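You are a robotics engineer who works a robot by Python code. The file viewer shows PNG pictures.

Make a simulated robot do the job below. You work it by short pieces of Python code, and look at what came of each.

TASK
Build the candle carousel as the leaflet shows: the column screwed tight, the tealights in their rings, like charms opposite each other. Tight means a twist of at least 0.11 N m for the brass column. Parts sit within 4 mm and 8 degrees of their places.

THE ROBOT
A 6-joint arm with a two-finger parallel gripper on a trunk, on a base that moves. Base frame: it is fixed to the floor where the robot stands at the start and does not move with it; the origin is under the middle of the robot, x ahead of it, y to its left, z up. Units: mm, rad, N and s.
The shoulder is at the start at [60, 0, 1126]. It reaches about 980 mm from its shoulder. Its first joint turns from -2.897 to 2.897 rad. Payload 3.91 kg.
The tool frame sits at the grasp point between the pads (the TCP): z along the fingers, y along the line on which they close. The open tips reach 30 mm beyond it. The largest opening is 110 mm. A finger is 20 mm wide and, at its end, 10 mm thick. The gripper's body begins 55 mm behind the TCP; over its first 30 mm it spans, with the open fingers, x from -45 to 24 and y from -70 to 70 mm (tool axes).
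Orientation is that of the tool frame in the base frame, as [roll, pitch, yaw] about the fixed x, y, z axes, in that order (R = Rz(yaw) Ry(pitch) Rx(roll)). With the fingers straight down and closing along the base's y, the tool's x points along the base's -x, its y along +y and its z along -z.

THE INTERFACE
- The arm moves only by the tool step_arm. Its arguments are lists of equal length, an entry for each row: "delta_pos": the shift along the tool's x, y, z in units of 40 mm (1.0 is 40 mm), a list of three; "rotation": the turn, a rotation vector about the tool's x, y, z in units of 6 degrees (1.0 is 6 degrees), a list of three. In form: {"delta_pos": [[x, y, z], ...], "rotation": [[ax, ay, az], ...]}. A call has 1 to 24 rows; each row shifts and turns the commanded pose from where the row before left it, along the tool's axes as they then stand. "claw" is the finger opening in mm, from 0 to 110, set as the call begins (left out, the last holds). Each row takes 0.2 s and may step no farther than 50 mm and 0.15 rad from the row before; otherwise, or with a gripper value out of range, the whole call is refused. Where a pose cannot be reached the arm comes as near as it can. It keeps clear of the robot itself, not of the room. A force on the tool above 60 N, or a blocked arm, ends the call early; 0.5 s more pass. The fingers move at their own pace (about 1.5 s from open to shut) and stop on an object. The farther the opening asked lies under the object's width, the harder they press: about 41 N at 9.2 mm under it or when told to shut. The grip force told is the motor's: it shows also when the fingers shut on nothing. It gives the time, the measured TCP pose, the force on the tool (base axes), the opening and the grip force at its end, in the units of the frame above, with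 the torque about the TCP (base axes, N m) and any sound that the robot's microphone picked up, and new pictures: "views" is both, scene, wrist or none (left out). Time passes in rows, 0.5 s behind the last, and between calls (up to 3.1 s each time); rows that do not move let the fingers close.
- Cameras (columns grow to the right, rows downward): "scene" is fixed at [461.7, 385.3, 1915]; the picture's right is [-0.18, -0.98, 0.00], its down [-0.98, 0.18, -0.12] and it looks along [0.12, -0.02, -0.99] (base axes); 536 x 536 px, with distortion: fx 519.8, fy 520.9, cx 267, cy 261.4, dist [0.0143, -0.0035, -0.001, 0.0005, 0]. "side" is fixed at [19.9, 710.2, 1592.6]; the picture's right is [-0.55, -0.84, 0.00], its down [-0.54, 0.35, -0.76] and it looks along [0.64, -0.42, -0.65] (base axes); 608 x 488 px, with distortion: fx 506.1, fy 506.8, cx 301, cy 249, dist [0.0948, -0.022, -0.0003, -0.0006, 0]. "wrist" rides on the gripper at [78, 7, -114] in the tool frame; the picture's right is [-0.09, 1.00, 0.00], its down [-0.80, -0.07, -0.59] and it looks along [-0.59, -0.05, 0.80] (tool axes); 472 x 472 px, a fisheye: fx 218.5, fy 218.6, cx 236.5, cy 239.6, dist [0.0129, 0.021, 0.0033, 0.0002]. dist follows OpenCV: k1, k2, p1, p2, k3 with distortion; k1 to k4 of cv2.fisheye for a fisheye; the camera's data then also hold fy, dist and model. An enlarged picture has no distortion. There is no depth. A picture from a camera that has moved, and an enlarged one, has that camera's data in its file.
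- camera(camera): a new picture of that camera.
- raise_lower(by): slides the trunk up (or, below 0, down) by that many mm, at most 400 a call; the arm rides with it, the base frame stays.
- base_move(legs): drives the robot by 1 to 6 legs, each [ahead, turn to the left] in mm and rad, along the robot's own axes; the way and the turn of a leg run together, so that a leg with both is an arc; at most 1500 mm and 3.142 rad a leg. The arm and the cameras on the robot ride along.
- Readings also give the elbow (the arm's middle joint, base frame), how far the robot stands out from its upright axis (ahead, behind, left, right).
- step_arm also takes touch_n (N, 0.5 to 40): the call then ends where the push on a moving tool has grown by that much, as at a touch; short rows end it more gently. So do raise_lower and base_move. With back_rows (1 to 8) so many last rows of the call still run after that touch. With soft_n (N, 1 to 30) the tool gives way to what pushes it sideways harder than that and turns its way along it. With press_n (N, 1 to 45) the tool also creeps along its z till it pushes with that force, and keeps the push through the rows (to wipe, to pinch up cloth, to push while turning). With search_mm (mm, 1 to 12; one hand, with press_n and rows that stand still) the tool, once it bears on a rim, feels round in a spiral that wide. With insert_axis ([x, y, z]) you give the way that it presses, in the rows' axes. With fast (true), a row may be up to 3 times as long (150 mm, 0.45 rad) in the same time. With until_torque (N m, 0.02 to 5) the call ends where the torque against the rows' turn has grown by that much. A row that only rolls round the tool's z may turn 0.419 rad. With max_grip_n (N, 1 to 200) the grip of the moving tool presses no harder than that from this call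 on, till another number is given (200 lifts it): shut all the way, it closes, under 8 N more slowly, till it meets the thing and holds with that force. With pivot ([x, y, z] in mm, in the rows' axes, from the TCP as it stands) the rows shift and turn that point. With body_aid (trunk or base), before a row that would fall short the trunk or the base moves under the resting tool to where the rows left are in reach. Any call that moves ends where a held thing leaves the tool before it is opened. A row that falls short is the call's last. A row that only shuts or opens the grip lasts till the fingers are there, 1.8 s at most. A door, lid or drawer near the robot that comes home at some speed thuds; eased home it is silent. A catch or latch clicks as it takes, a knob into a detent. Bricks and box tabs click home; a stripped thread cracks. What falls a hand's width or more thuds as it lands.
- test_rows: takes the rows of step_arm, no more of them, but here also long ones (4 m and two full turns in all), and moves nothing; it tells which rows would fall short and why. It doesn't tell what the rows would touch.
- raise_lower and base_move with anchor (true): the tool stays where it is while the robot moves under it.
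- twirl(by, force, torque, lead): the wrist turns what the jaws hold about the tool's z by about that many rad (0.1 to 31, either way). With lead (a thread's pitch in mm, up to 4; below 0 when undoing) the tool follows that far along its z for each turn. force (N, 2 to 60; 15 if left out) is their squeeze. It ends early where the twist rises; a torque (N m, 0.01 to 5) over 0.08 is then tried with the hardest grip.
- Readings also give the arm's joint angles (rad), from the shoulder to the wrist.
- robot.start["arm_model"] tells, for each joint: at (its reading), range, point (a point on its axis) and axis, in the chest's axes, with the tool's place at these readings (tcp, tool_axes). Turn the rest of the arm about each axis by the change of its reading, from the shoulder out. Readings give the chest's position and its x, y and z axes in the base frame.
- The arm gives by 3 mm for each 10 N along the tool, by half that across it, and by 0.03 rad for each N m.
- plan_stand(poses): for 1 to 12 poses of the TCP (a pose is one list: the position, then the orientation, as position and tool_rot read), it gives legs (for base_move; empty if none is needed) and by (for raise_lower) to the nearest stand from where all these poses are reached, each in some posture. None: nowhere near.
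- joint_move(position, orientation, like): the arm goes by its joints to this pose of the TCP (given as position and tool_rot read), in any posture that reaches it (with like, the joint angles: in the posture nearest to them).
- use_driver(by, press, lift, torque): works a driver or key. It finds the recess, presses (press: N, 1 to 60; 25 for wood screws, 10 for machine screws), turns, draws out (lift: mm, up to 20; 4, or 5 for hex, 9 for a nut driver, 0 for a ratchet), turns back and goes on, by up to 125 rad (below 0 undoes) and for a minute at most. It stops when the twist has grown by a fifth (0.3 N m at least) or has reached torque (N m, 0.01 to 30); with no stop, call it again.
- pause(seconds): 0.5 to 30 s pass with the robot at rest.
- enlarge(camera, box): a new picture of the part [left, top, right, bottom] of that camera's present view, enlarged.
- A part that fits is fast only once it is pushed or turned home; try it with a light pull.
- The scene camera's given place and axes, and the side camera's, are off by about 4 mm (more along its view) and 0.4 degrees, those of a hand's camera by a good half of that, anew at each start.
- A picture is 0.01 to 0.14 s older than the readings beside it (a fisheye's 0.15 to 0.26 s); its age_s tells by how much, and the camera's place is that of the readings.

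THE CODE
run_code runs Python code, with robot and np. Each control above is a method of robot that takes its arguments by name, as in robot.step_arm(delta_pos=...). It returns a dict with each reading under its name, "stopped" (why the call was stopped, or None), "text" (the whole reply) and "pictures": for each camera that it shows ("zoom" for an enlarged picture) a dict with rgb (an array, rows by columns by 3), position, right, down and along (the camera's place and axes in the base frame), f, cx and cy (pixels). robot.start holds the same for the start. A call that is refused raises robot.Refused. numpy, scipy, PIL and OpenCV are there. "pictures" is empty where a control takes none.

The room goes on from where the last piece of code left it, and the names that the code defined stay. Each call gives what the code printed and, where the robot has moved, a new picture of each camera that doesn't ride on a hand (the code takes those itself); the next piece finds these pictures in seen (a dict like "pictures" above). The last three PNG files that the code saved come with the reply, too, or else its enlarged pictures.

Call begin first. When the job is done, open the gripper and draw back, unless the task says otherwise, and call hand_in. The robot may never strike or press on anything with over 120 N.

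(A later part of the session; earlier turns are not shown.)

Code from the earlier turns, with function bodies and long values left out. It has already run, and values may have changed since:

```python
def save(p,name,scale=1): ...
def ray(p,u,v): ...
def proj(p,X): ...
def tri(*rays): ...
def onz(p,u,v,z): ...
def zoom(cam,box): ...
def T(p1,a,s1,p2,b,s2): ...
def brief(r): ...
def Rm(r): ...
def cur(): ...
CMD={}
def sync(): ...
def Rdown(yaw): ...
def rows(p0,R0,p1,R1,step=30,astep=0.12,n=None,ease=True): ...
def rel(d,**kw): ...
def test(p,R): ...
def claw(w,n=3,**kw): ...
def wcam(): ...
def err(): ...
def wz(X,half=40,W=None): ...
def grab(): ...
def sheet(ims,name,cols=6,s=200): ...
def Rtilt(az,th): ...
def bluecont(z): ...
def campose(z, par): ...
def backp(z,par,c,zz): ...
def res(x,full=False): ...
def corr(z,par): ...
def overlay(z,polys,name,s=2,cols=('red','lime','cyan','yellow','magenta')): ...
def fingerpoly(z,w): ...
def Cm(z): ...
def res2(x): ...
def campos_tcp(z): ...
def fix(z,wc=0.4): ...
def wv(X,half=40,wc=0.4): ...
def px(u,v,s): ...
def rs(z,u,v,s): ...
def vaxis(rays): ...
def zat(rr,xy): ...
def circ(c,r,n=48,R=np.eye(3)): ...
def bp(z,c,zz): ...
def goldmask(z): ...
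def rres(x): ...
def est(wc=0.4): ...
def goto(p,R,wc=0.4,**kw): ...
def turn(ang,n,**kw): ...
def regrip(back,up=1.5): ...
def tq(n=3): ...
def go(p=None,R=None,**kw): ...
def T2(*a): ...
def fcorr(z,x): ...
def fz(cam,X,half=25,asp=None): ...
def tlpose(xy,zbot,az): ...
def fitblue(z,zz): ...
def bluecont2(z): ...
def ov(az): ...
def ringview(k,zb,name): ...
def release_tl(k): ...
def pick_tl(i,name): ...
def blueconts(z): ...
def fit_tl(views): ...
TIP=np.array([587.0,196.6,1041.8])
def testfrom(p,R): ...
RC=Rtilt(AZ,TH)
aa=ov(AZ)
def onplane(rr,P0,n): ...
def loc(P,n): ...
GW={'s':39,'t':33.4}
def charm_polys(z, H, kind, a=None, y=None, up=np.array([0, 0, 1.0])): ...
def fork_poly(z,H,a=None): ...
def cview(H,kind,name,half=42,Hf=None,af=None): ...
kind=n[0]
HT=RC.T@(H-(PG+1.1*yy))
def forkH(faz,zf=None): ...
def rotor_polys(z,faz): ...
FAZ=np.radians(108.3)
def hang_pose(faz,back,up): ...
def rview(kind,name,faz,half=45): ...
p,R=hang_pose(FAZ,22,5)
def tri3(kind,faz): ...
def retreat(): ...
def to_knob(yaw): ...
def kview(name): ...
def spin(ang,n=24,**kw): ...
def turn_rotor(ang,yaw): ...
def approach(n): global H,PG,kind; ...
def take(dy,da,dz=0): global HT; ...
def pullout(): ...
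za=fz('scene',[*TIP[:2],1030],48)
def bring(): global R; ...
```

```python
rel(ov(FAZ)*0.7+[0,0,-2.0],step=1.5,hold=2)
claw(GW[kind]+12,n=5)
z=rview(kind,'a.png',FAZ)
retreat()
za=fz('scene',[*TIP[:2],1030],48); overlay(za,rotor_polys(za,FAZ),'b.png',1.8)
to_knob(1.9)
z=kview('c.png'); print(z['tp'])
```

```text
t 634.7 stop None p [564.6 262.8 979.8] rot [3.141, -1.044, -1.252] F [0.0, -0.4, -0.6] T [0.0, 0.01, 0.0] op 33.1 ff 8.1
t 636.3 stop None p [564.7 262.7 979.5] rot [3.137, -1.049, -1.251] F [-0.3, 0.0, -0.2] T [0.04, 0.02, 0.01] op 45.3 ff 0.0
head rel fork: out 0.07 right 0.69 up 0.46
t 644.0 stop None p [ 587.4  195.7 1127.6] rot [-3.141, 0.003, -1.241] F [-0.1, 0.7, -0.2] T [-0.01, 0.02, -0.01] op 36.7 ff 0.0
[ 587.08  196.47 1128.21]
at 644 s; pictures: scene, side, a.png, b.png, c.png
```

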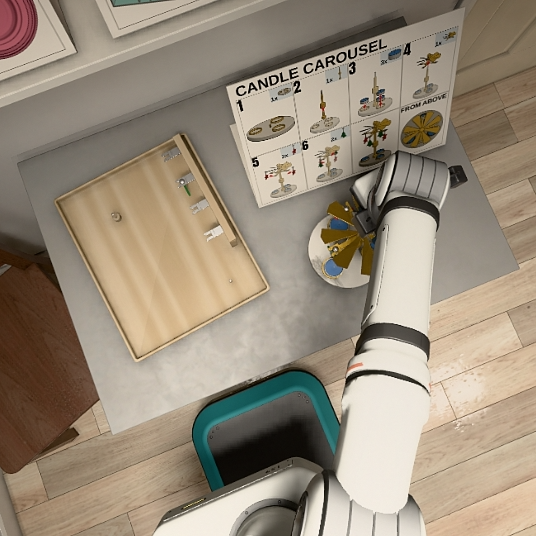

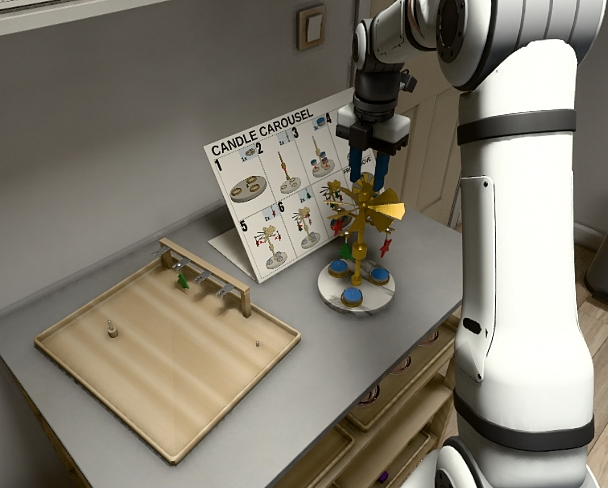

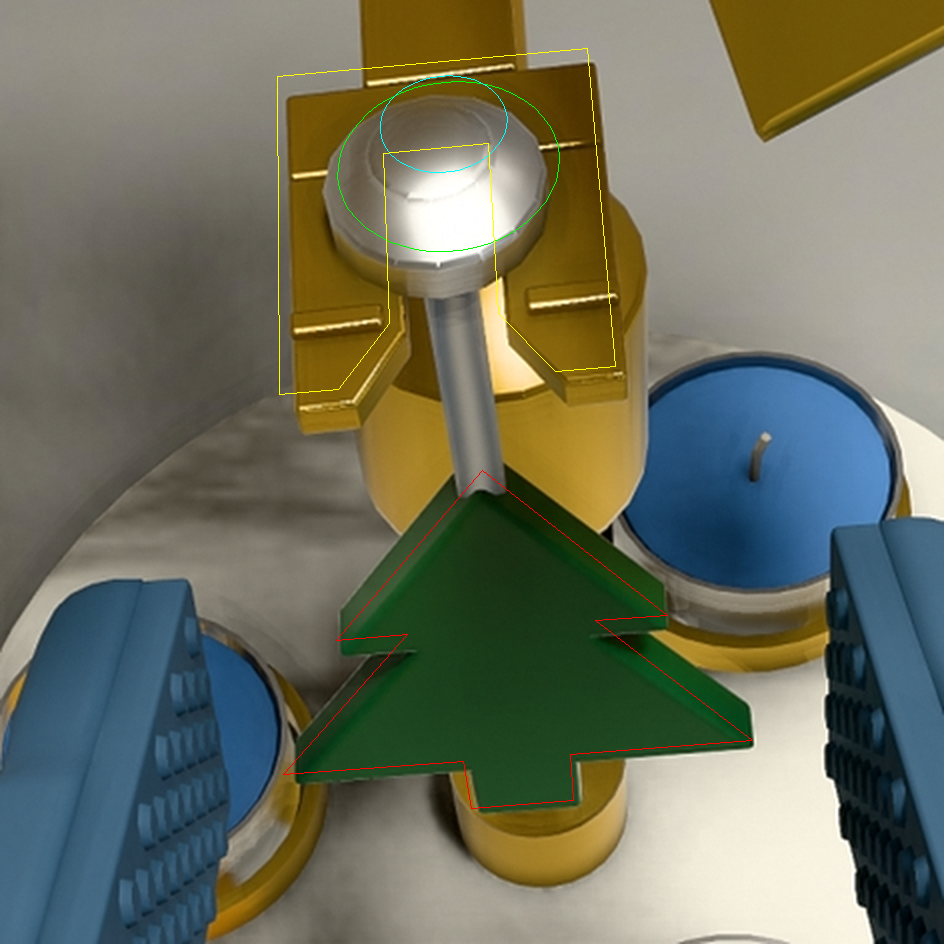

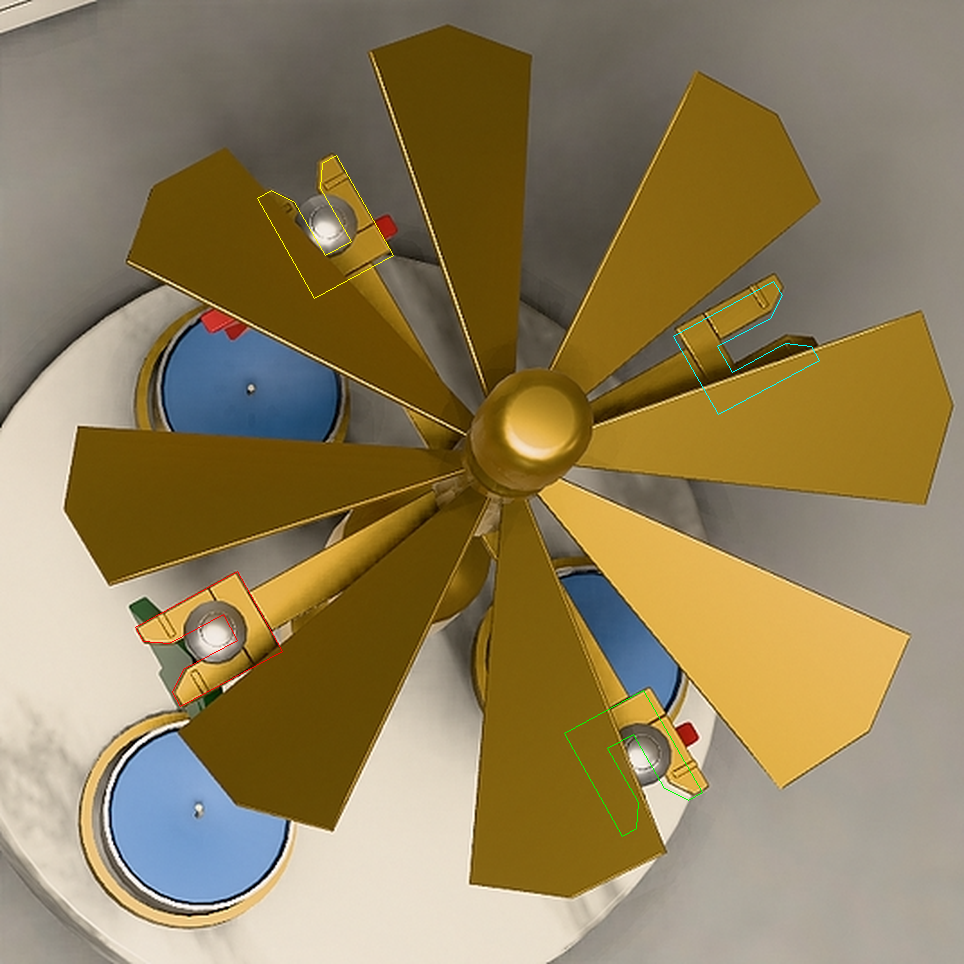

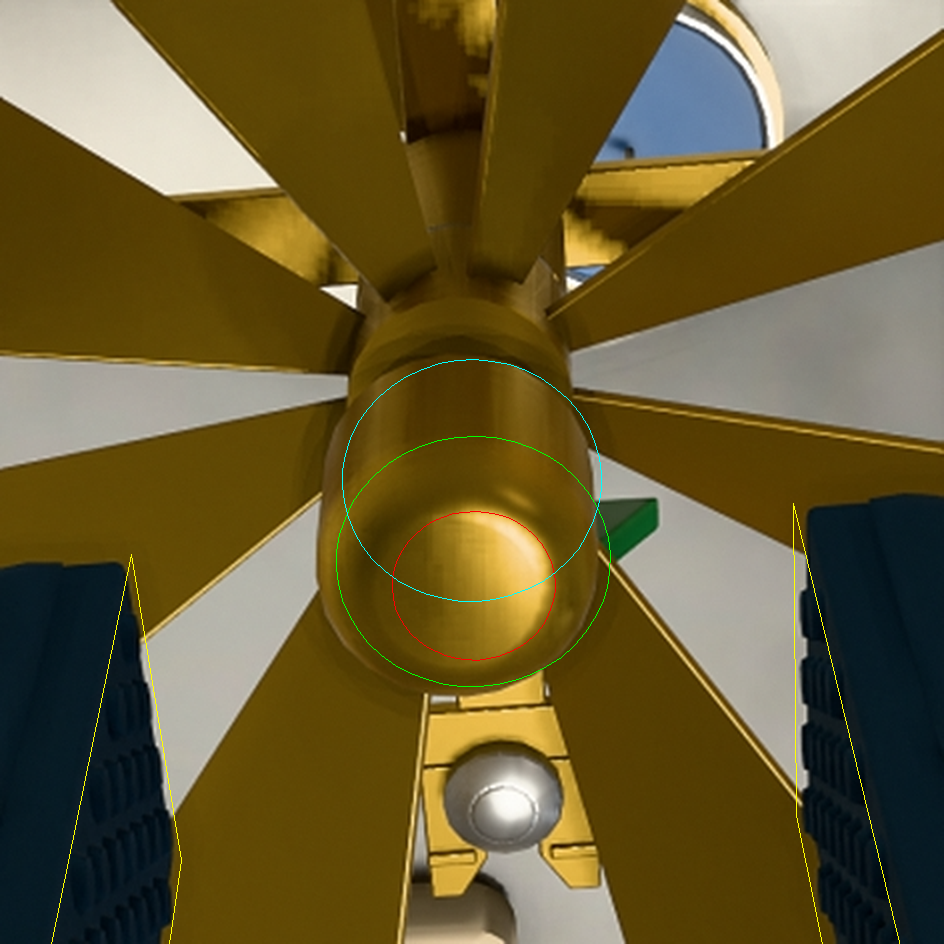

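```python
turn_rotor(np.pi+0.008,1.9)
approach('t1')
```

```text
t 645.9 stop None p [ 587.9  196.8 1097.7] rot [-3.141, 0.003, -1.241] F [0.4, -0.7, -0.5] T [0.0, -0.02, 0.02] op 36.7 ff 0.1
t 649.2 stop None p [ 587.8  196.9 1098. ] rot [-3.141, 0.003, -1.241] F [-0.5, -0.1, -0.4] T [0.01, 0.0, -0.03] op 17.3 ff 4.3
t 653.0 stop None p [ 587.8  196.4 1098. ] rot [3.138, 0.002, -2.815] F [0.2, 0.9, 1.4] T [-0.02, -0.01, -0.02] op 17.3 ff 4.2
t 657.1 stop None p [ 587.5  197.4 1099.5] rot [-3.14, -0.003, 1.889] F [0.5, -0.1, 0.4] T [-0.01, 0.03, -0.01] op 17.3 ff 4.7
t 658.6 stop None p [ 587.9  195.4 1097.1] rot [-3.14, -0.003, 1.892] F [0.0, -0.3, -0.6] T [0.0, -0.01, -0.02] op 17.3 ff 3.8
t 659.9 stop None p [ 587.2  195.9 1098.1] rot [-3.14, -0.003, 1.892] F [0.2, 1.0, -0.4] T [0.01, -0.01, -0.04] op 36.1 ff 0.1
t 661.5 stop None p [ 585.9  195.8 1148.8] rot [-3.14, -0.003, 1.892] F [-0.3, 0.5, -0.6] T [0.02, 0.0, 0.01] op 36.1 ff 0.1
every row is in reach every row is in reach
t 675.7 stop None p [756.4 537.5 889.6] rot [3.13, -1.042, -1.234] F [-1.2, -0.2, -1.1] T [-0.04, 0.02, 0.0] op 45.4 ff 0.1
t 677.3 stop None p [761.4 518.8 878.5] rot [-3.14, -1.048, -1.254] F [0.0, 0.0, -0.1] T [-0.01, 0.02, 0.03] op 45.4 ff 0.0
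[-0.15  0.41  0.04] 0.009035529973094928
at 677 s; pictures: scene, side, a.png, b.png, c.png
```

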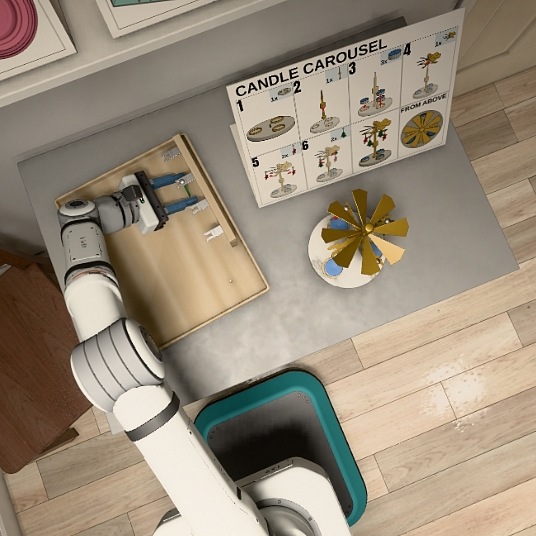

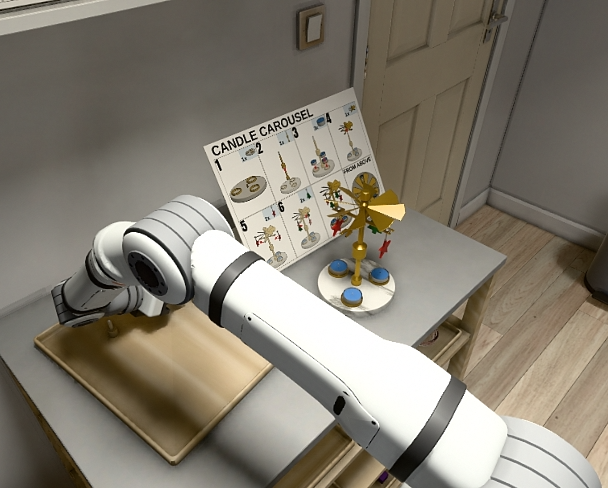

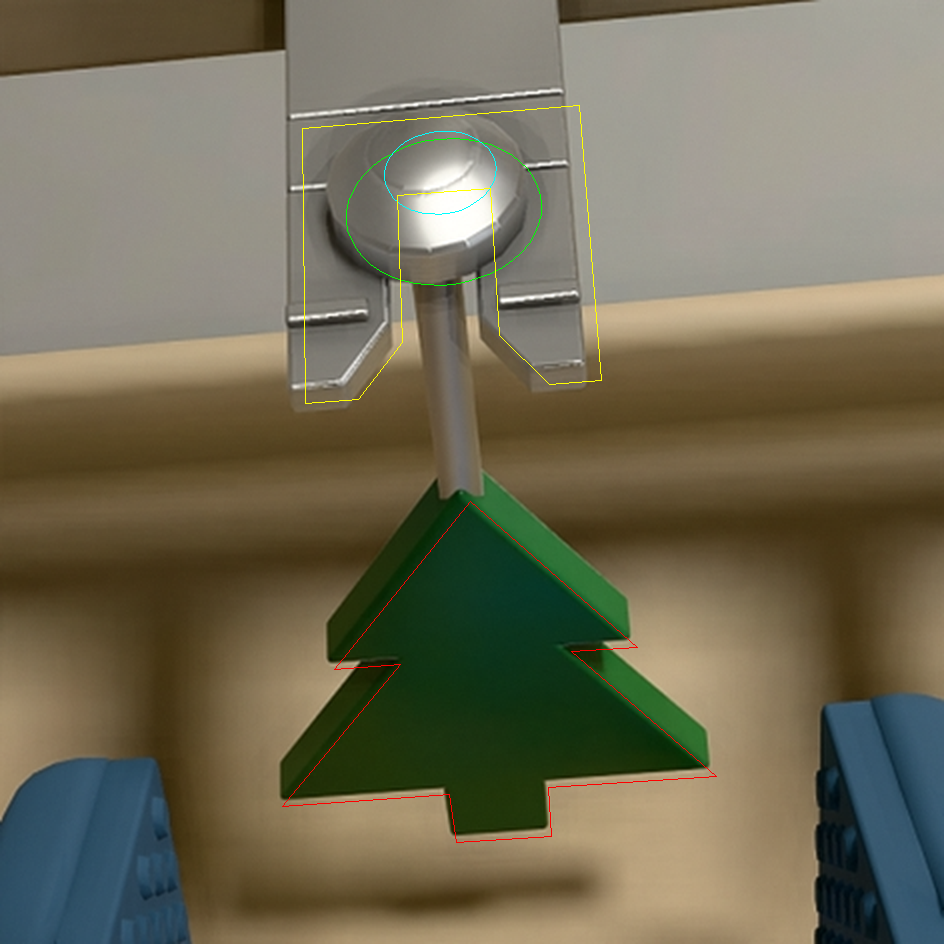

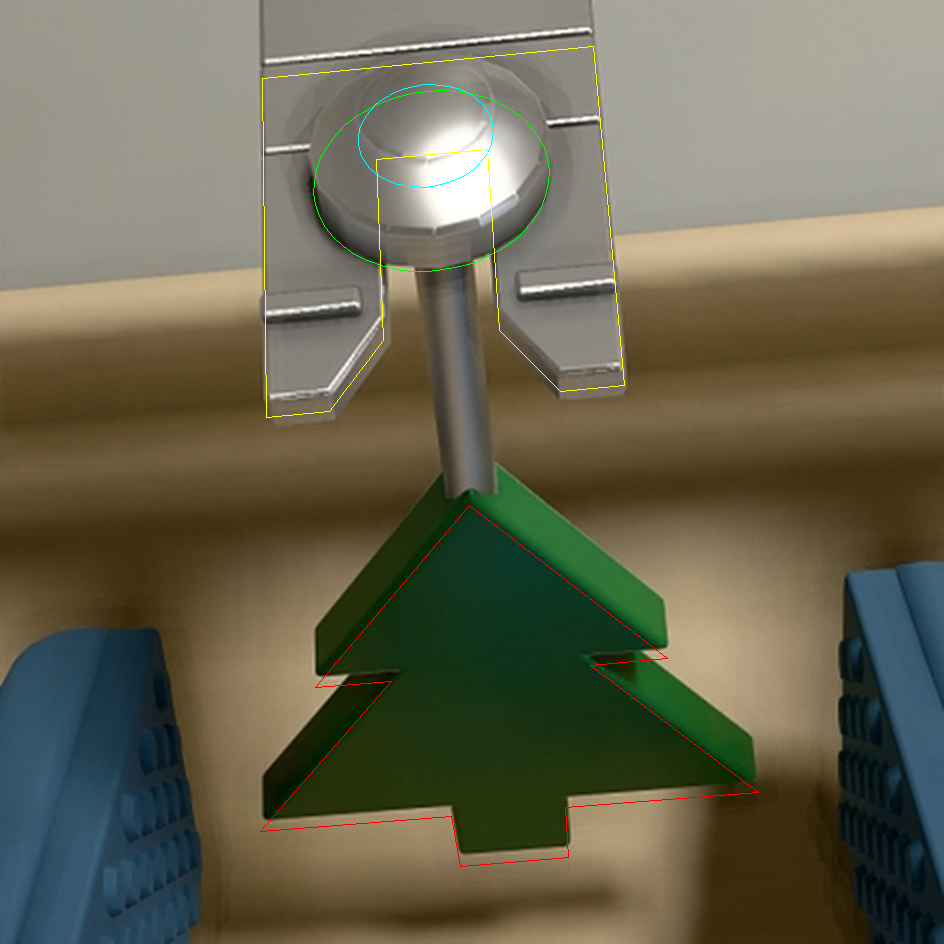

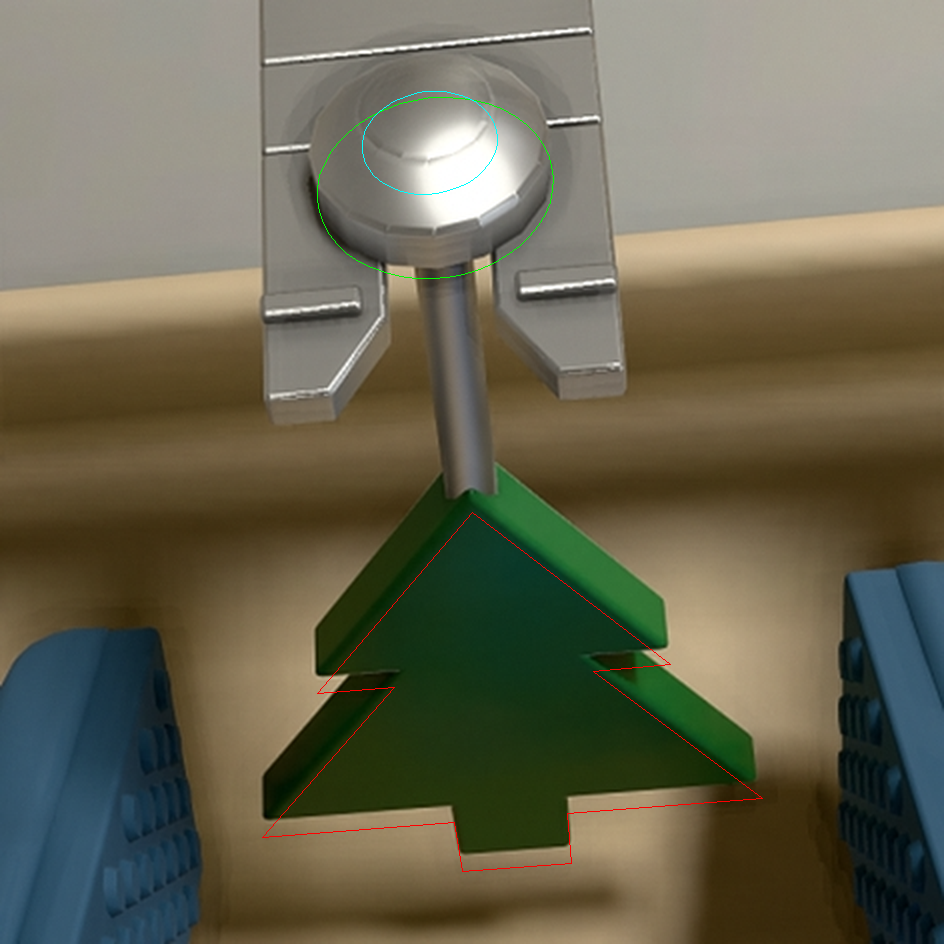

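```python
take(-0.2,1.1,0.3)
r=rel(-aa*18+[0,0,1],step=5,hold=1,touch_n=3)
if not r['stopped']:
    rel(-aa*12+[0,0,60],step=20,hold=1)
    z=wv(CMD['p']+RC@HT+[0,0,-22],42); overlay(z,charm_polys(z,z['tp']+z['tR']@HT,kind),'b.png')
    za=fz('scene',[*TIP[:2],1030],48); overlay(za,rotor_polys(za,FAZ),'c.png',1.8)
```

```text
t 680.6 stop None p [761.6 517.3 879.3] rot [3.141, -1.048, -1.253] F [0.3, 0.5, -0.3] T [0.0, 0.01, 0.0] op 33.1 ff 9.2
t 681.9 stop None p [762.4 517.6 883.1] rot [3.141, -1.048, -1.253] F [-0.1, 1.0, 0.1] T [-0.03, -0.02, 0.02] op 33.1 ff 9.1
t 683.8 stop None p [756.7 535.2 884.6] rot [3.141, -1.048, -1.253] F [0.2, -0.4, 0.5] T [0.01, 0.02, -0.02] op 33.1 ff 9.2
t 685.2 stop None p [751.5 545.8 943. ] rot [3.139, -1.048, -1.25] F [0.5, -0.5, 0.1] T [-0.02, 0.01, 0.03] op 33.1 ff 9.6
at 685 s; pictures: scene, side, a.png, b.png, c.png
```

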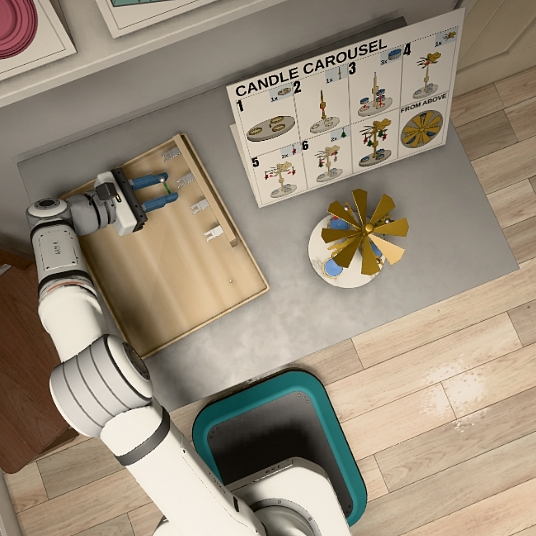

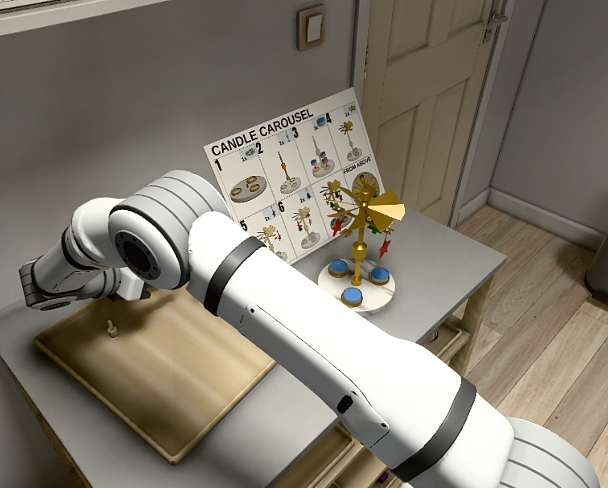

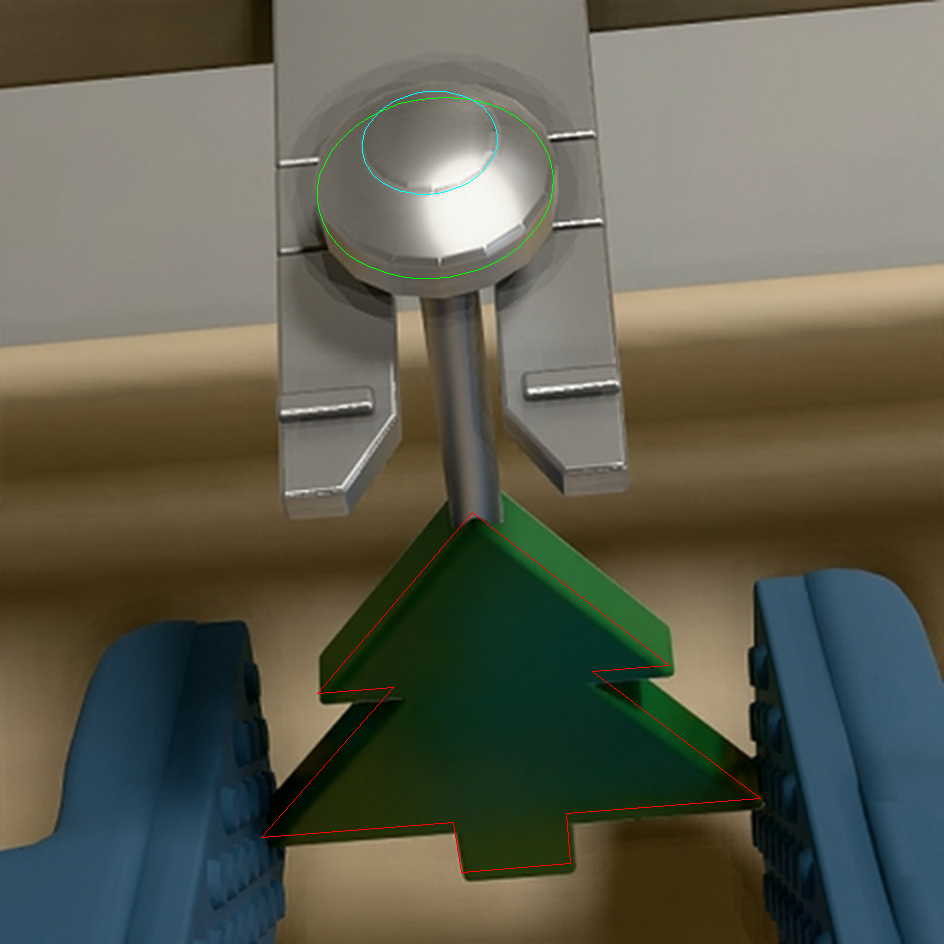

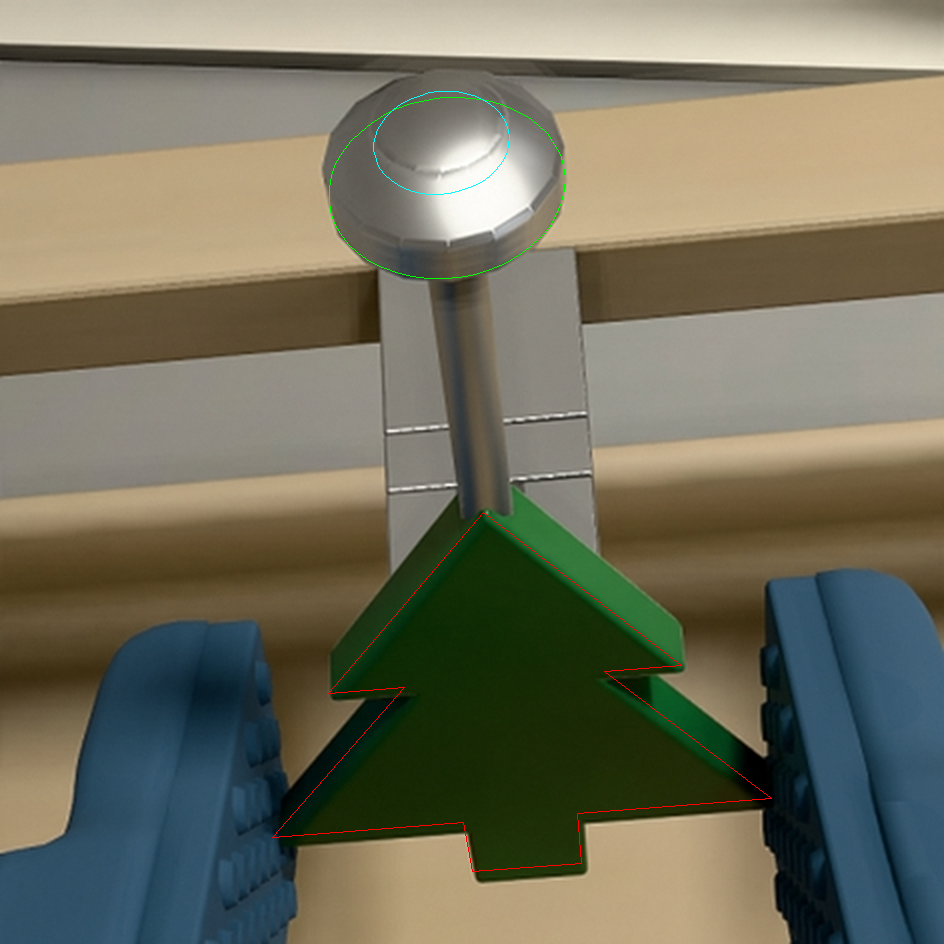

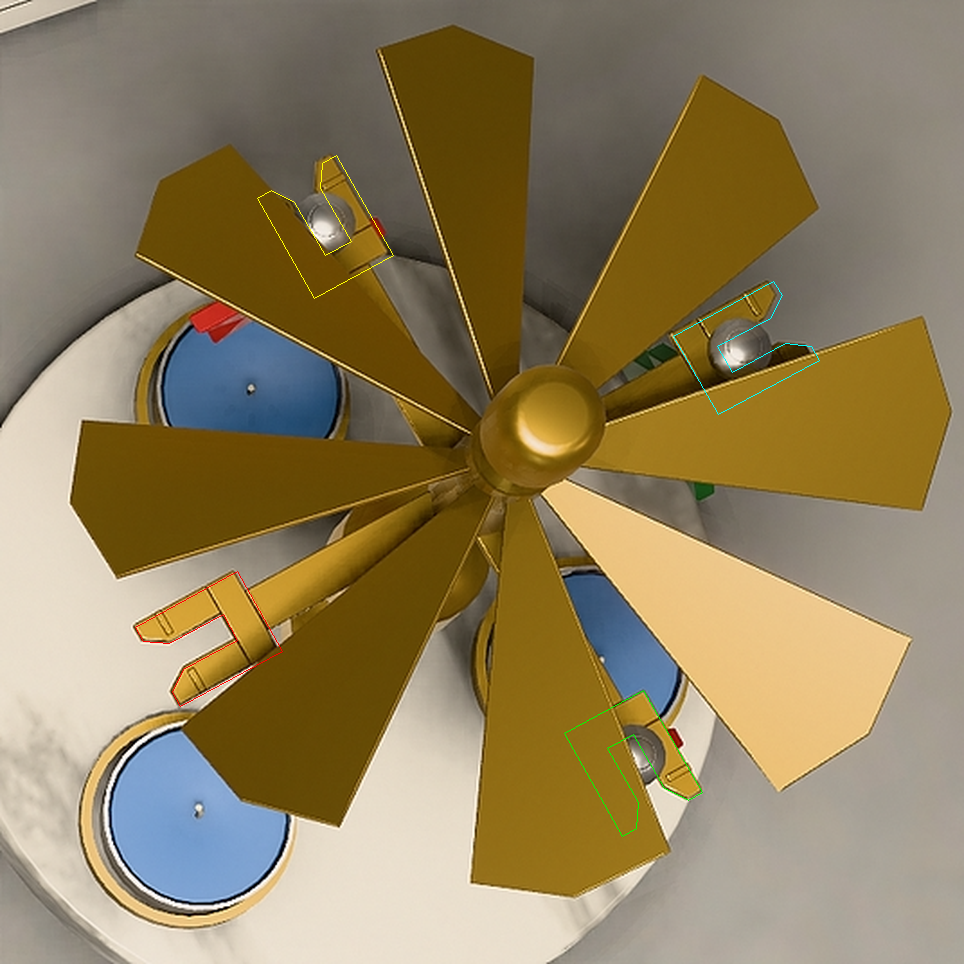

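```python
rel([-15,10,55],step=25,quiet=True)
bring()
```

```text
t 693.8 stop None p [558.3 278.6 984.9] rot [-3.139, -1.049, -1.25] F [-0.3, -0.2, 0.2] T [0.01, 0.02, 0.0] op 33.1 ff 9.2
head rel fork: out 16.57 right 0.93 up 5.34
at 694 s; pictures: scene, side, a.png, b.png, c.png
```

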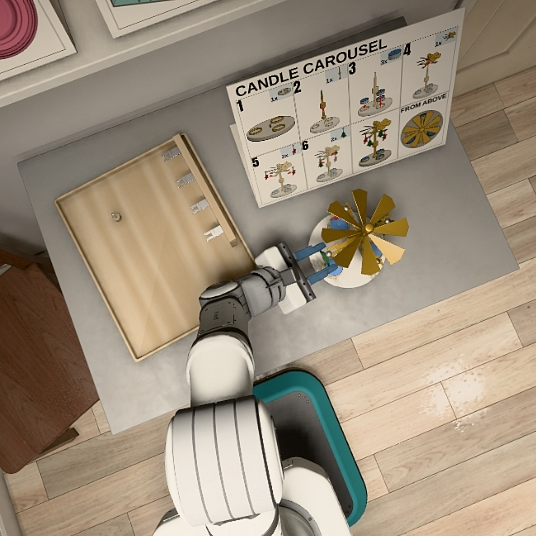

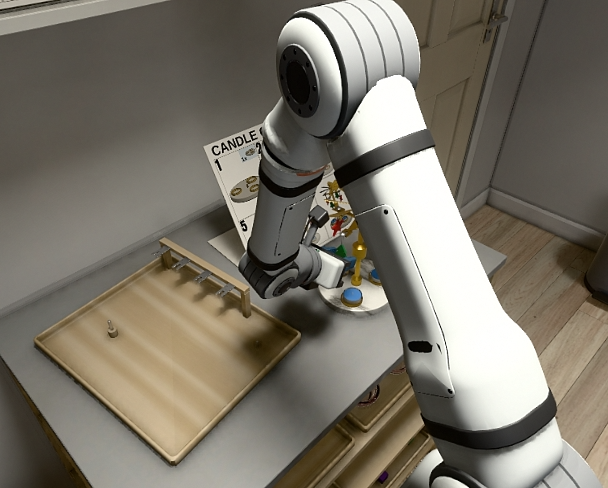

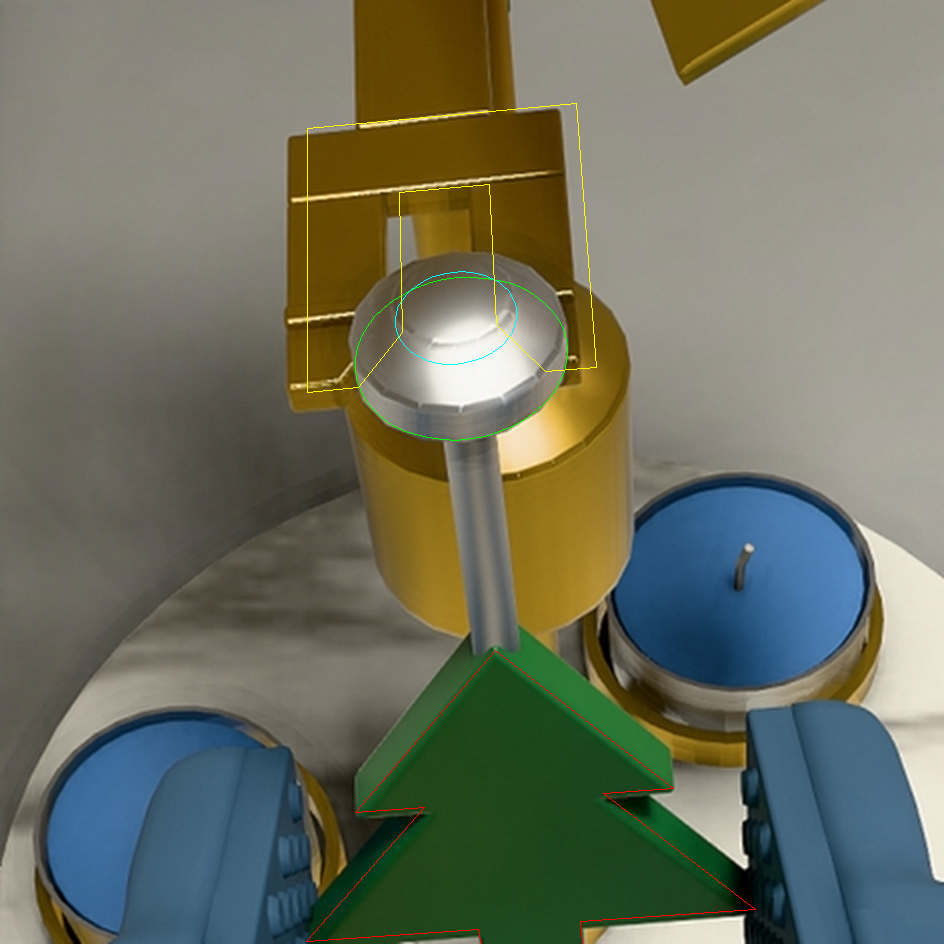

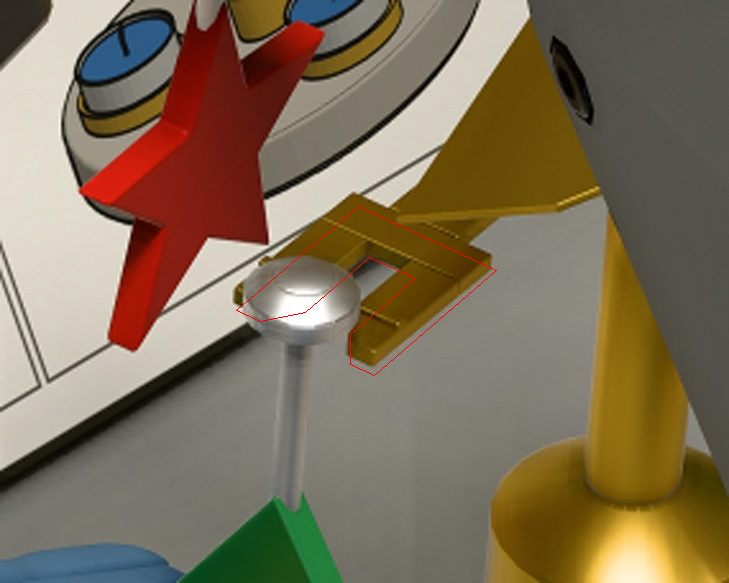

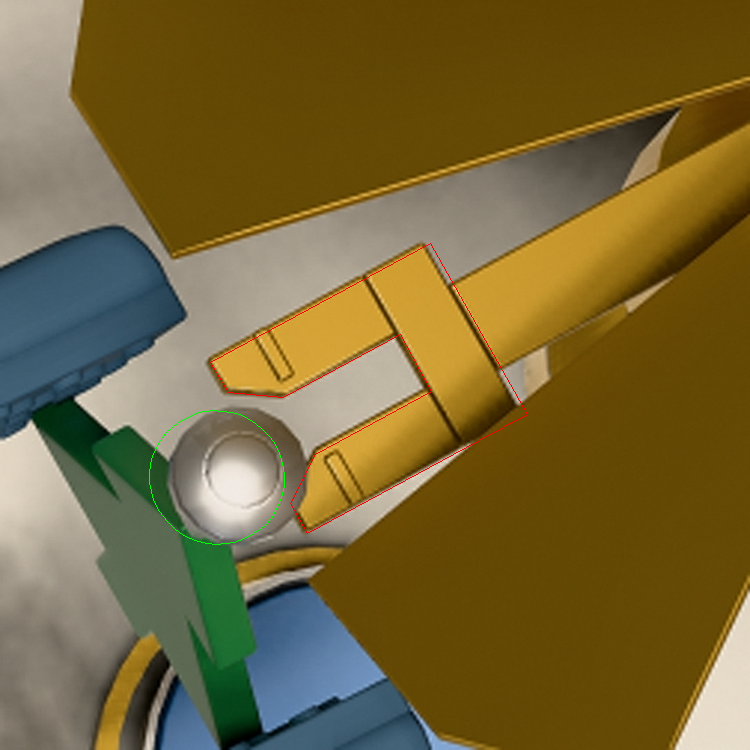

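```python
rel(-1.8*R[:,1]+[0,0,0.5],step=2,hold=1,quiet=True)
rel(-ov(FAZ)*14.7,step=3,hold=1,touch_n=3)
rel([0,0,-2.8],step=2,hold=2)
tri3(kind,FAZ)
```

```text
t 696.7 stop None p [564.9 266.4 984.7] rot [-3.139, -1.049, -1.25] F [-0.4, -0.1, -0.1] T [-0.01, 0.02, 0.02] op 33.1 ff 9.2
t 697.8 stop None p [565.6 265.  981.8] rot [-3.139, -1.049, -1.25] F [-0.1, 0.4, -0.2] T [0.01, 0.04, -0.02] op 33.1 ff 9.6
head rel fork: out 1.79 right -1.17 up 2.14
at 698 s; pictures: scene, side, a.png, b.png, c.png
```

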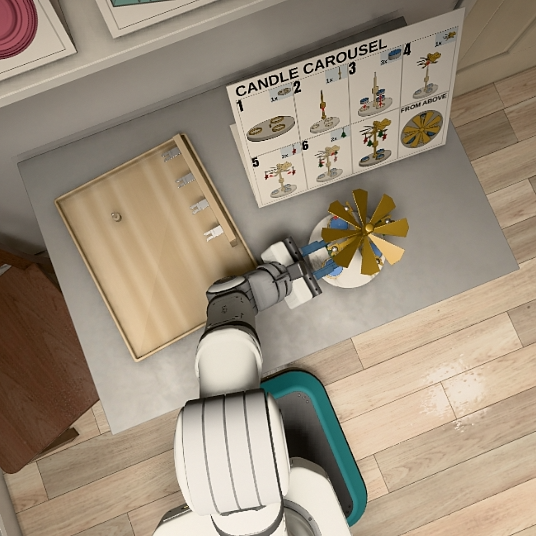

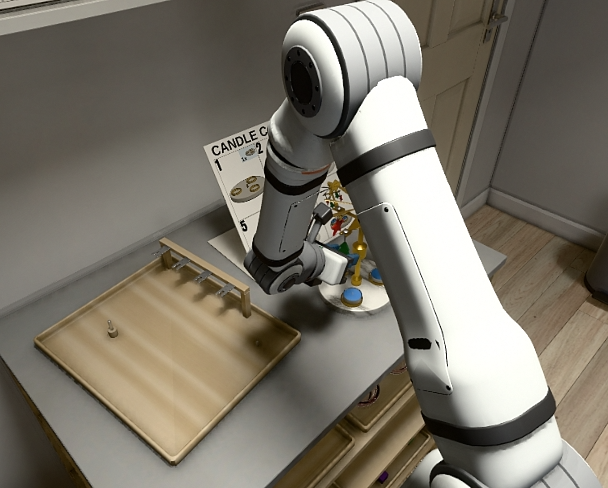

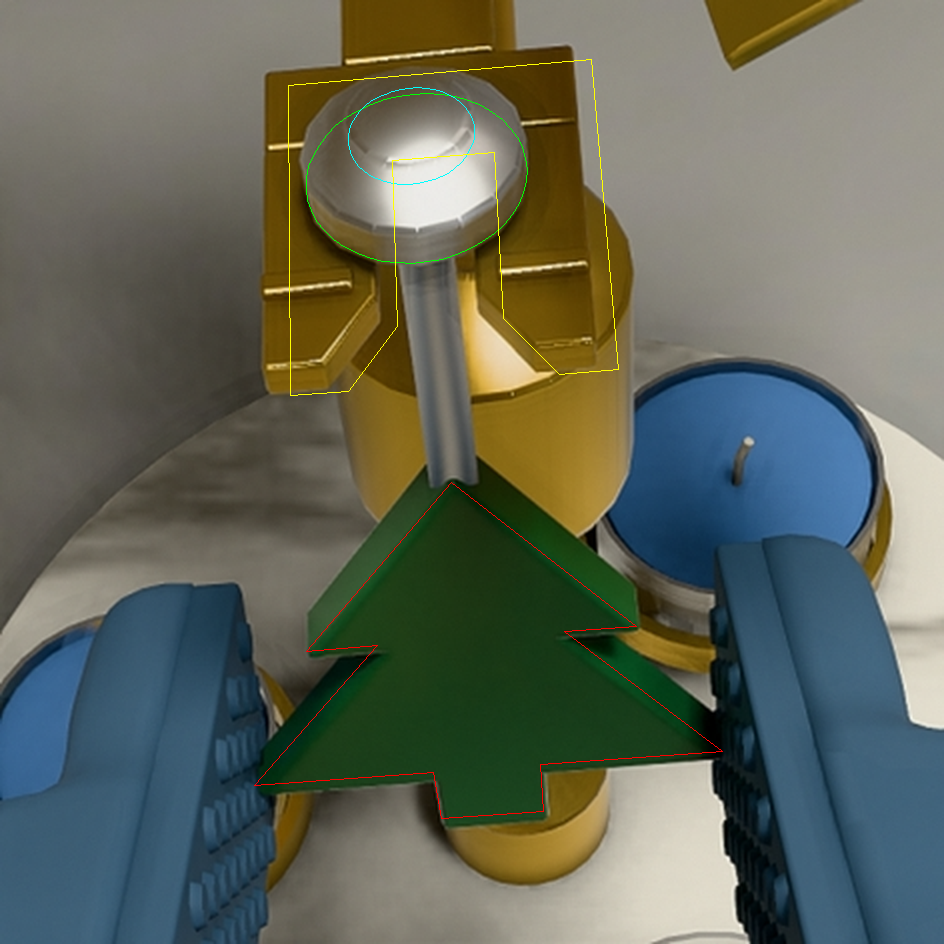

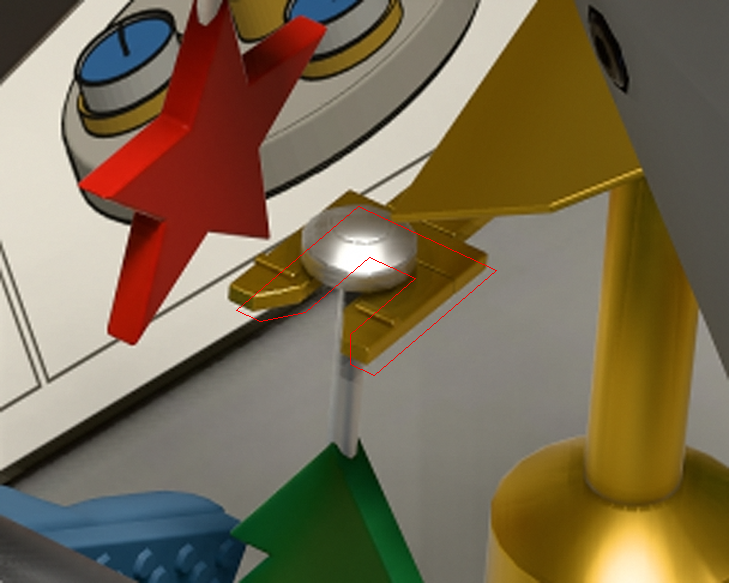

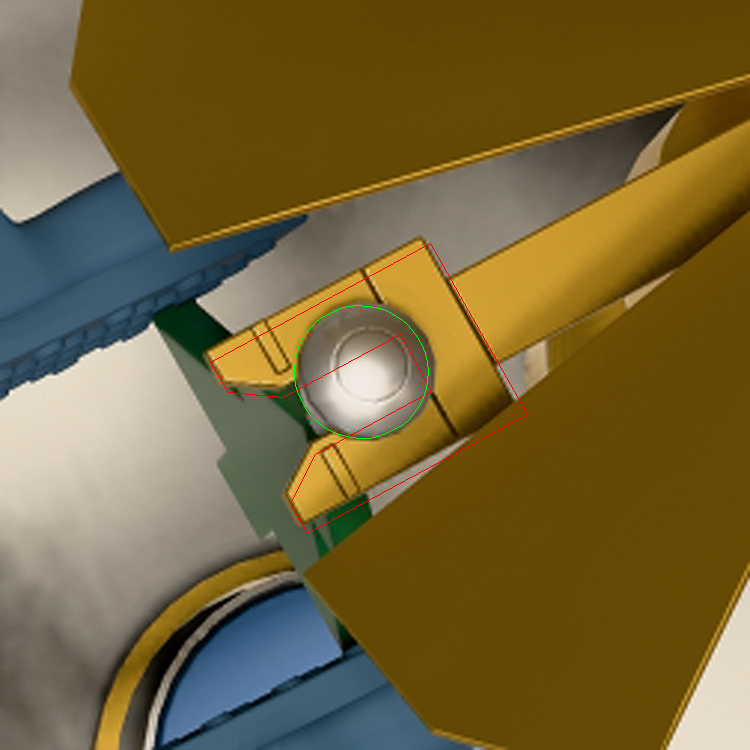

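```python
rel(-ov(FAZ)*0.9+[0,0,-0.3],hold=2)
claw(GW[kind]+12,n=5)
z=rview(kind,'a.png',FAZ)
retreat()
W=wv([*TIP[:2],985],110); save(W,'b.png',2)
rel([-20,40,60],quiet=True)
za=fz('scene',[*TIP[:2],1030],48); save(za,'c.png',1.8)
```

```text
t 698.5 stop None p [566.3 264.2 982.5] rot [-3.139, -1.049, -1.25] F [-0.6, 0.3, -0.6] T [-0.03, 0.0, 0.0] op 33.1 ff 9.2
t 700.1 stop None p [566.5 264.2 982.2] rot [-3.139, -1.049, -1.25] F [0.3, 0.3, 0.2] T [0.02, -0.02, 0.03] op 45.1 ff 0.1
head rel fork: out 0.68 right -2.16 up 2.27
at 704 s; pictures: scene, side, a.png, b.png, c.png
```

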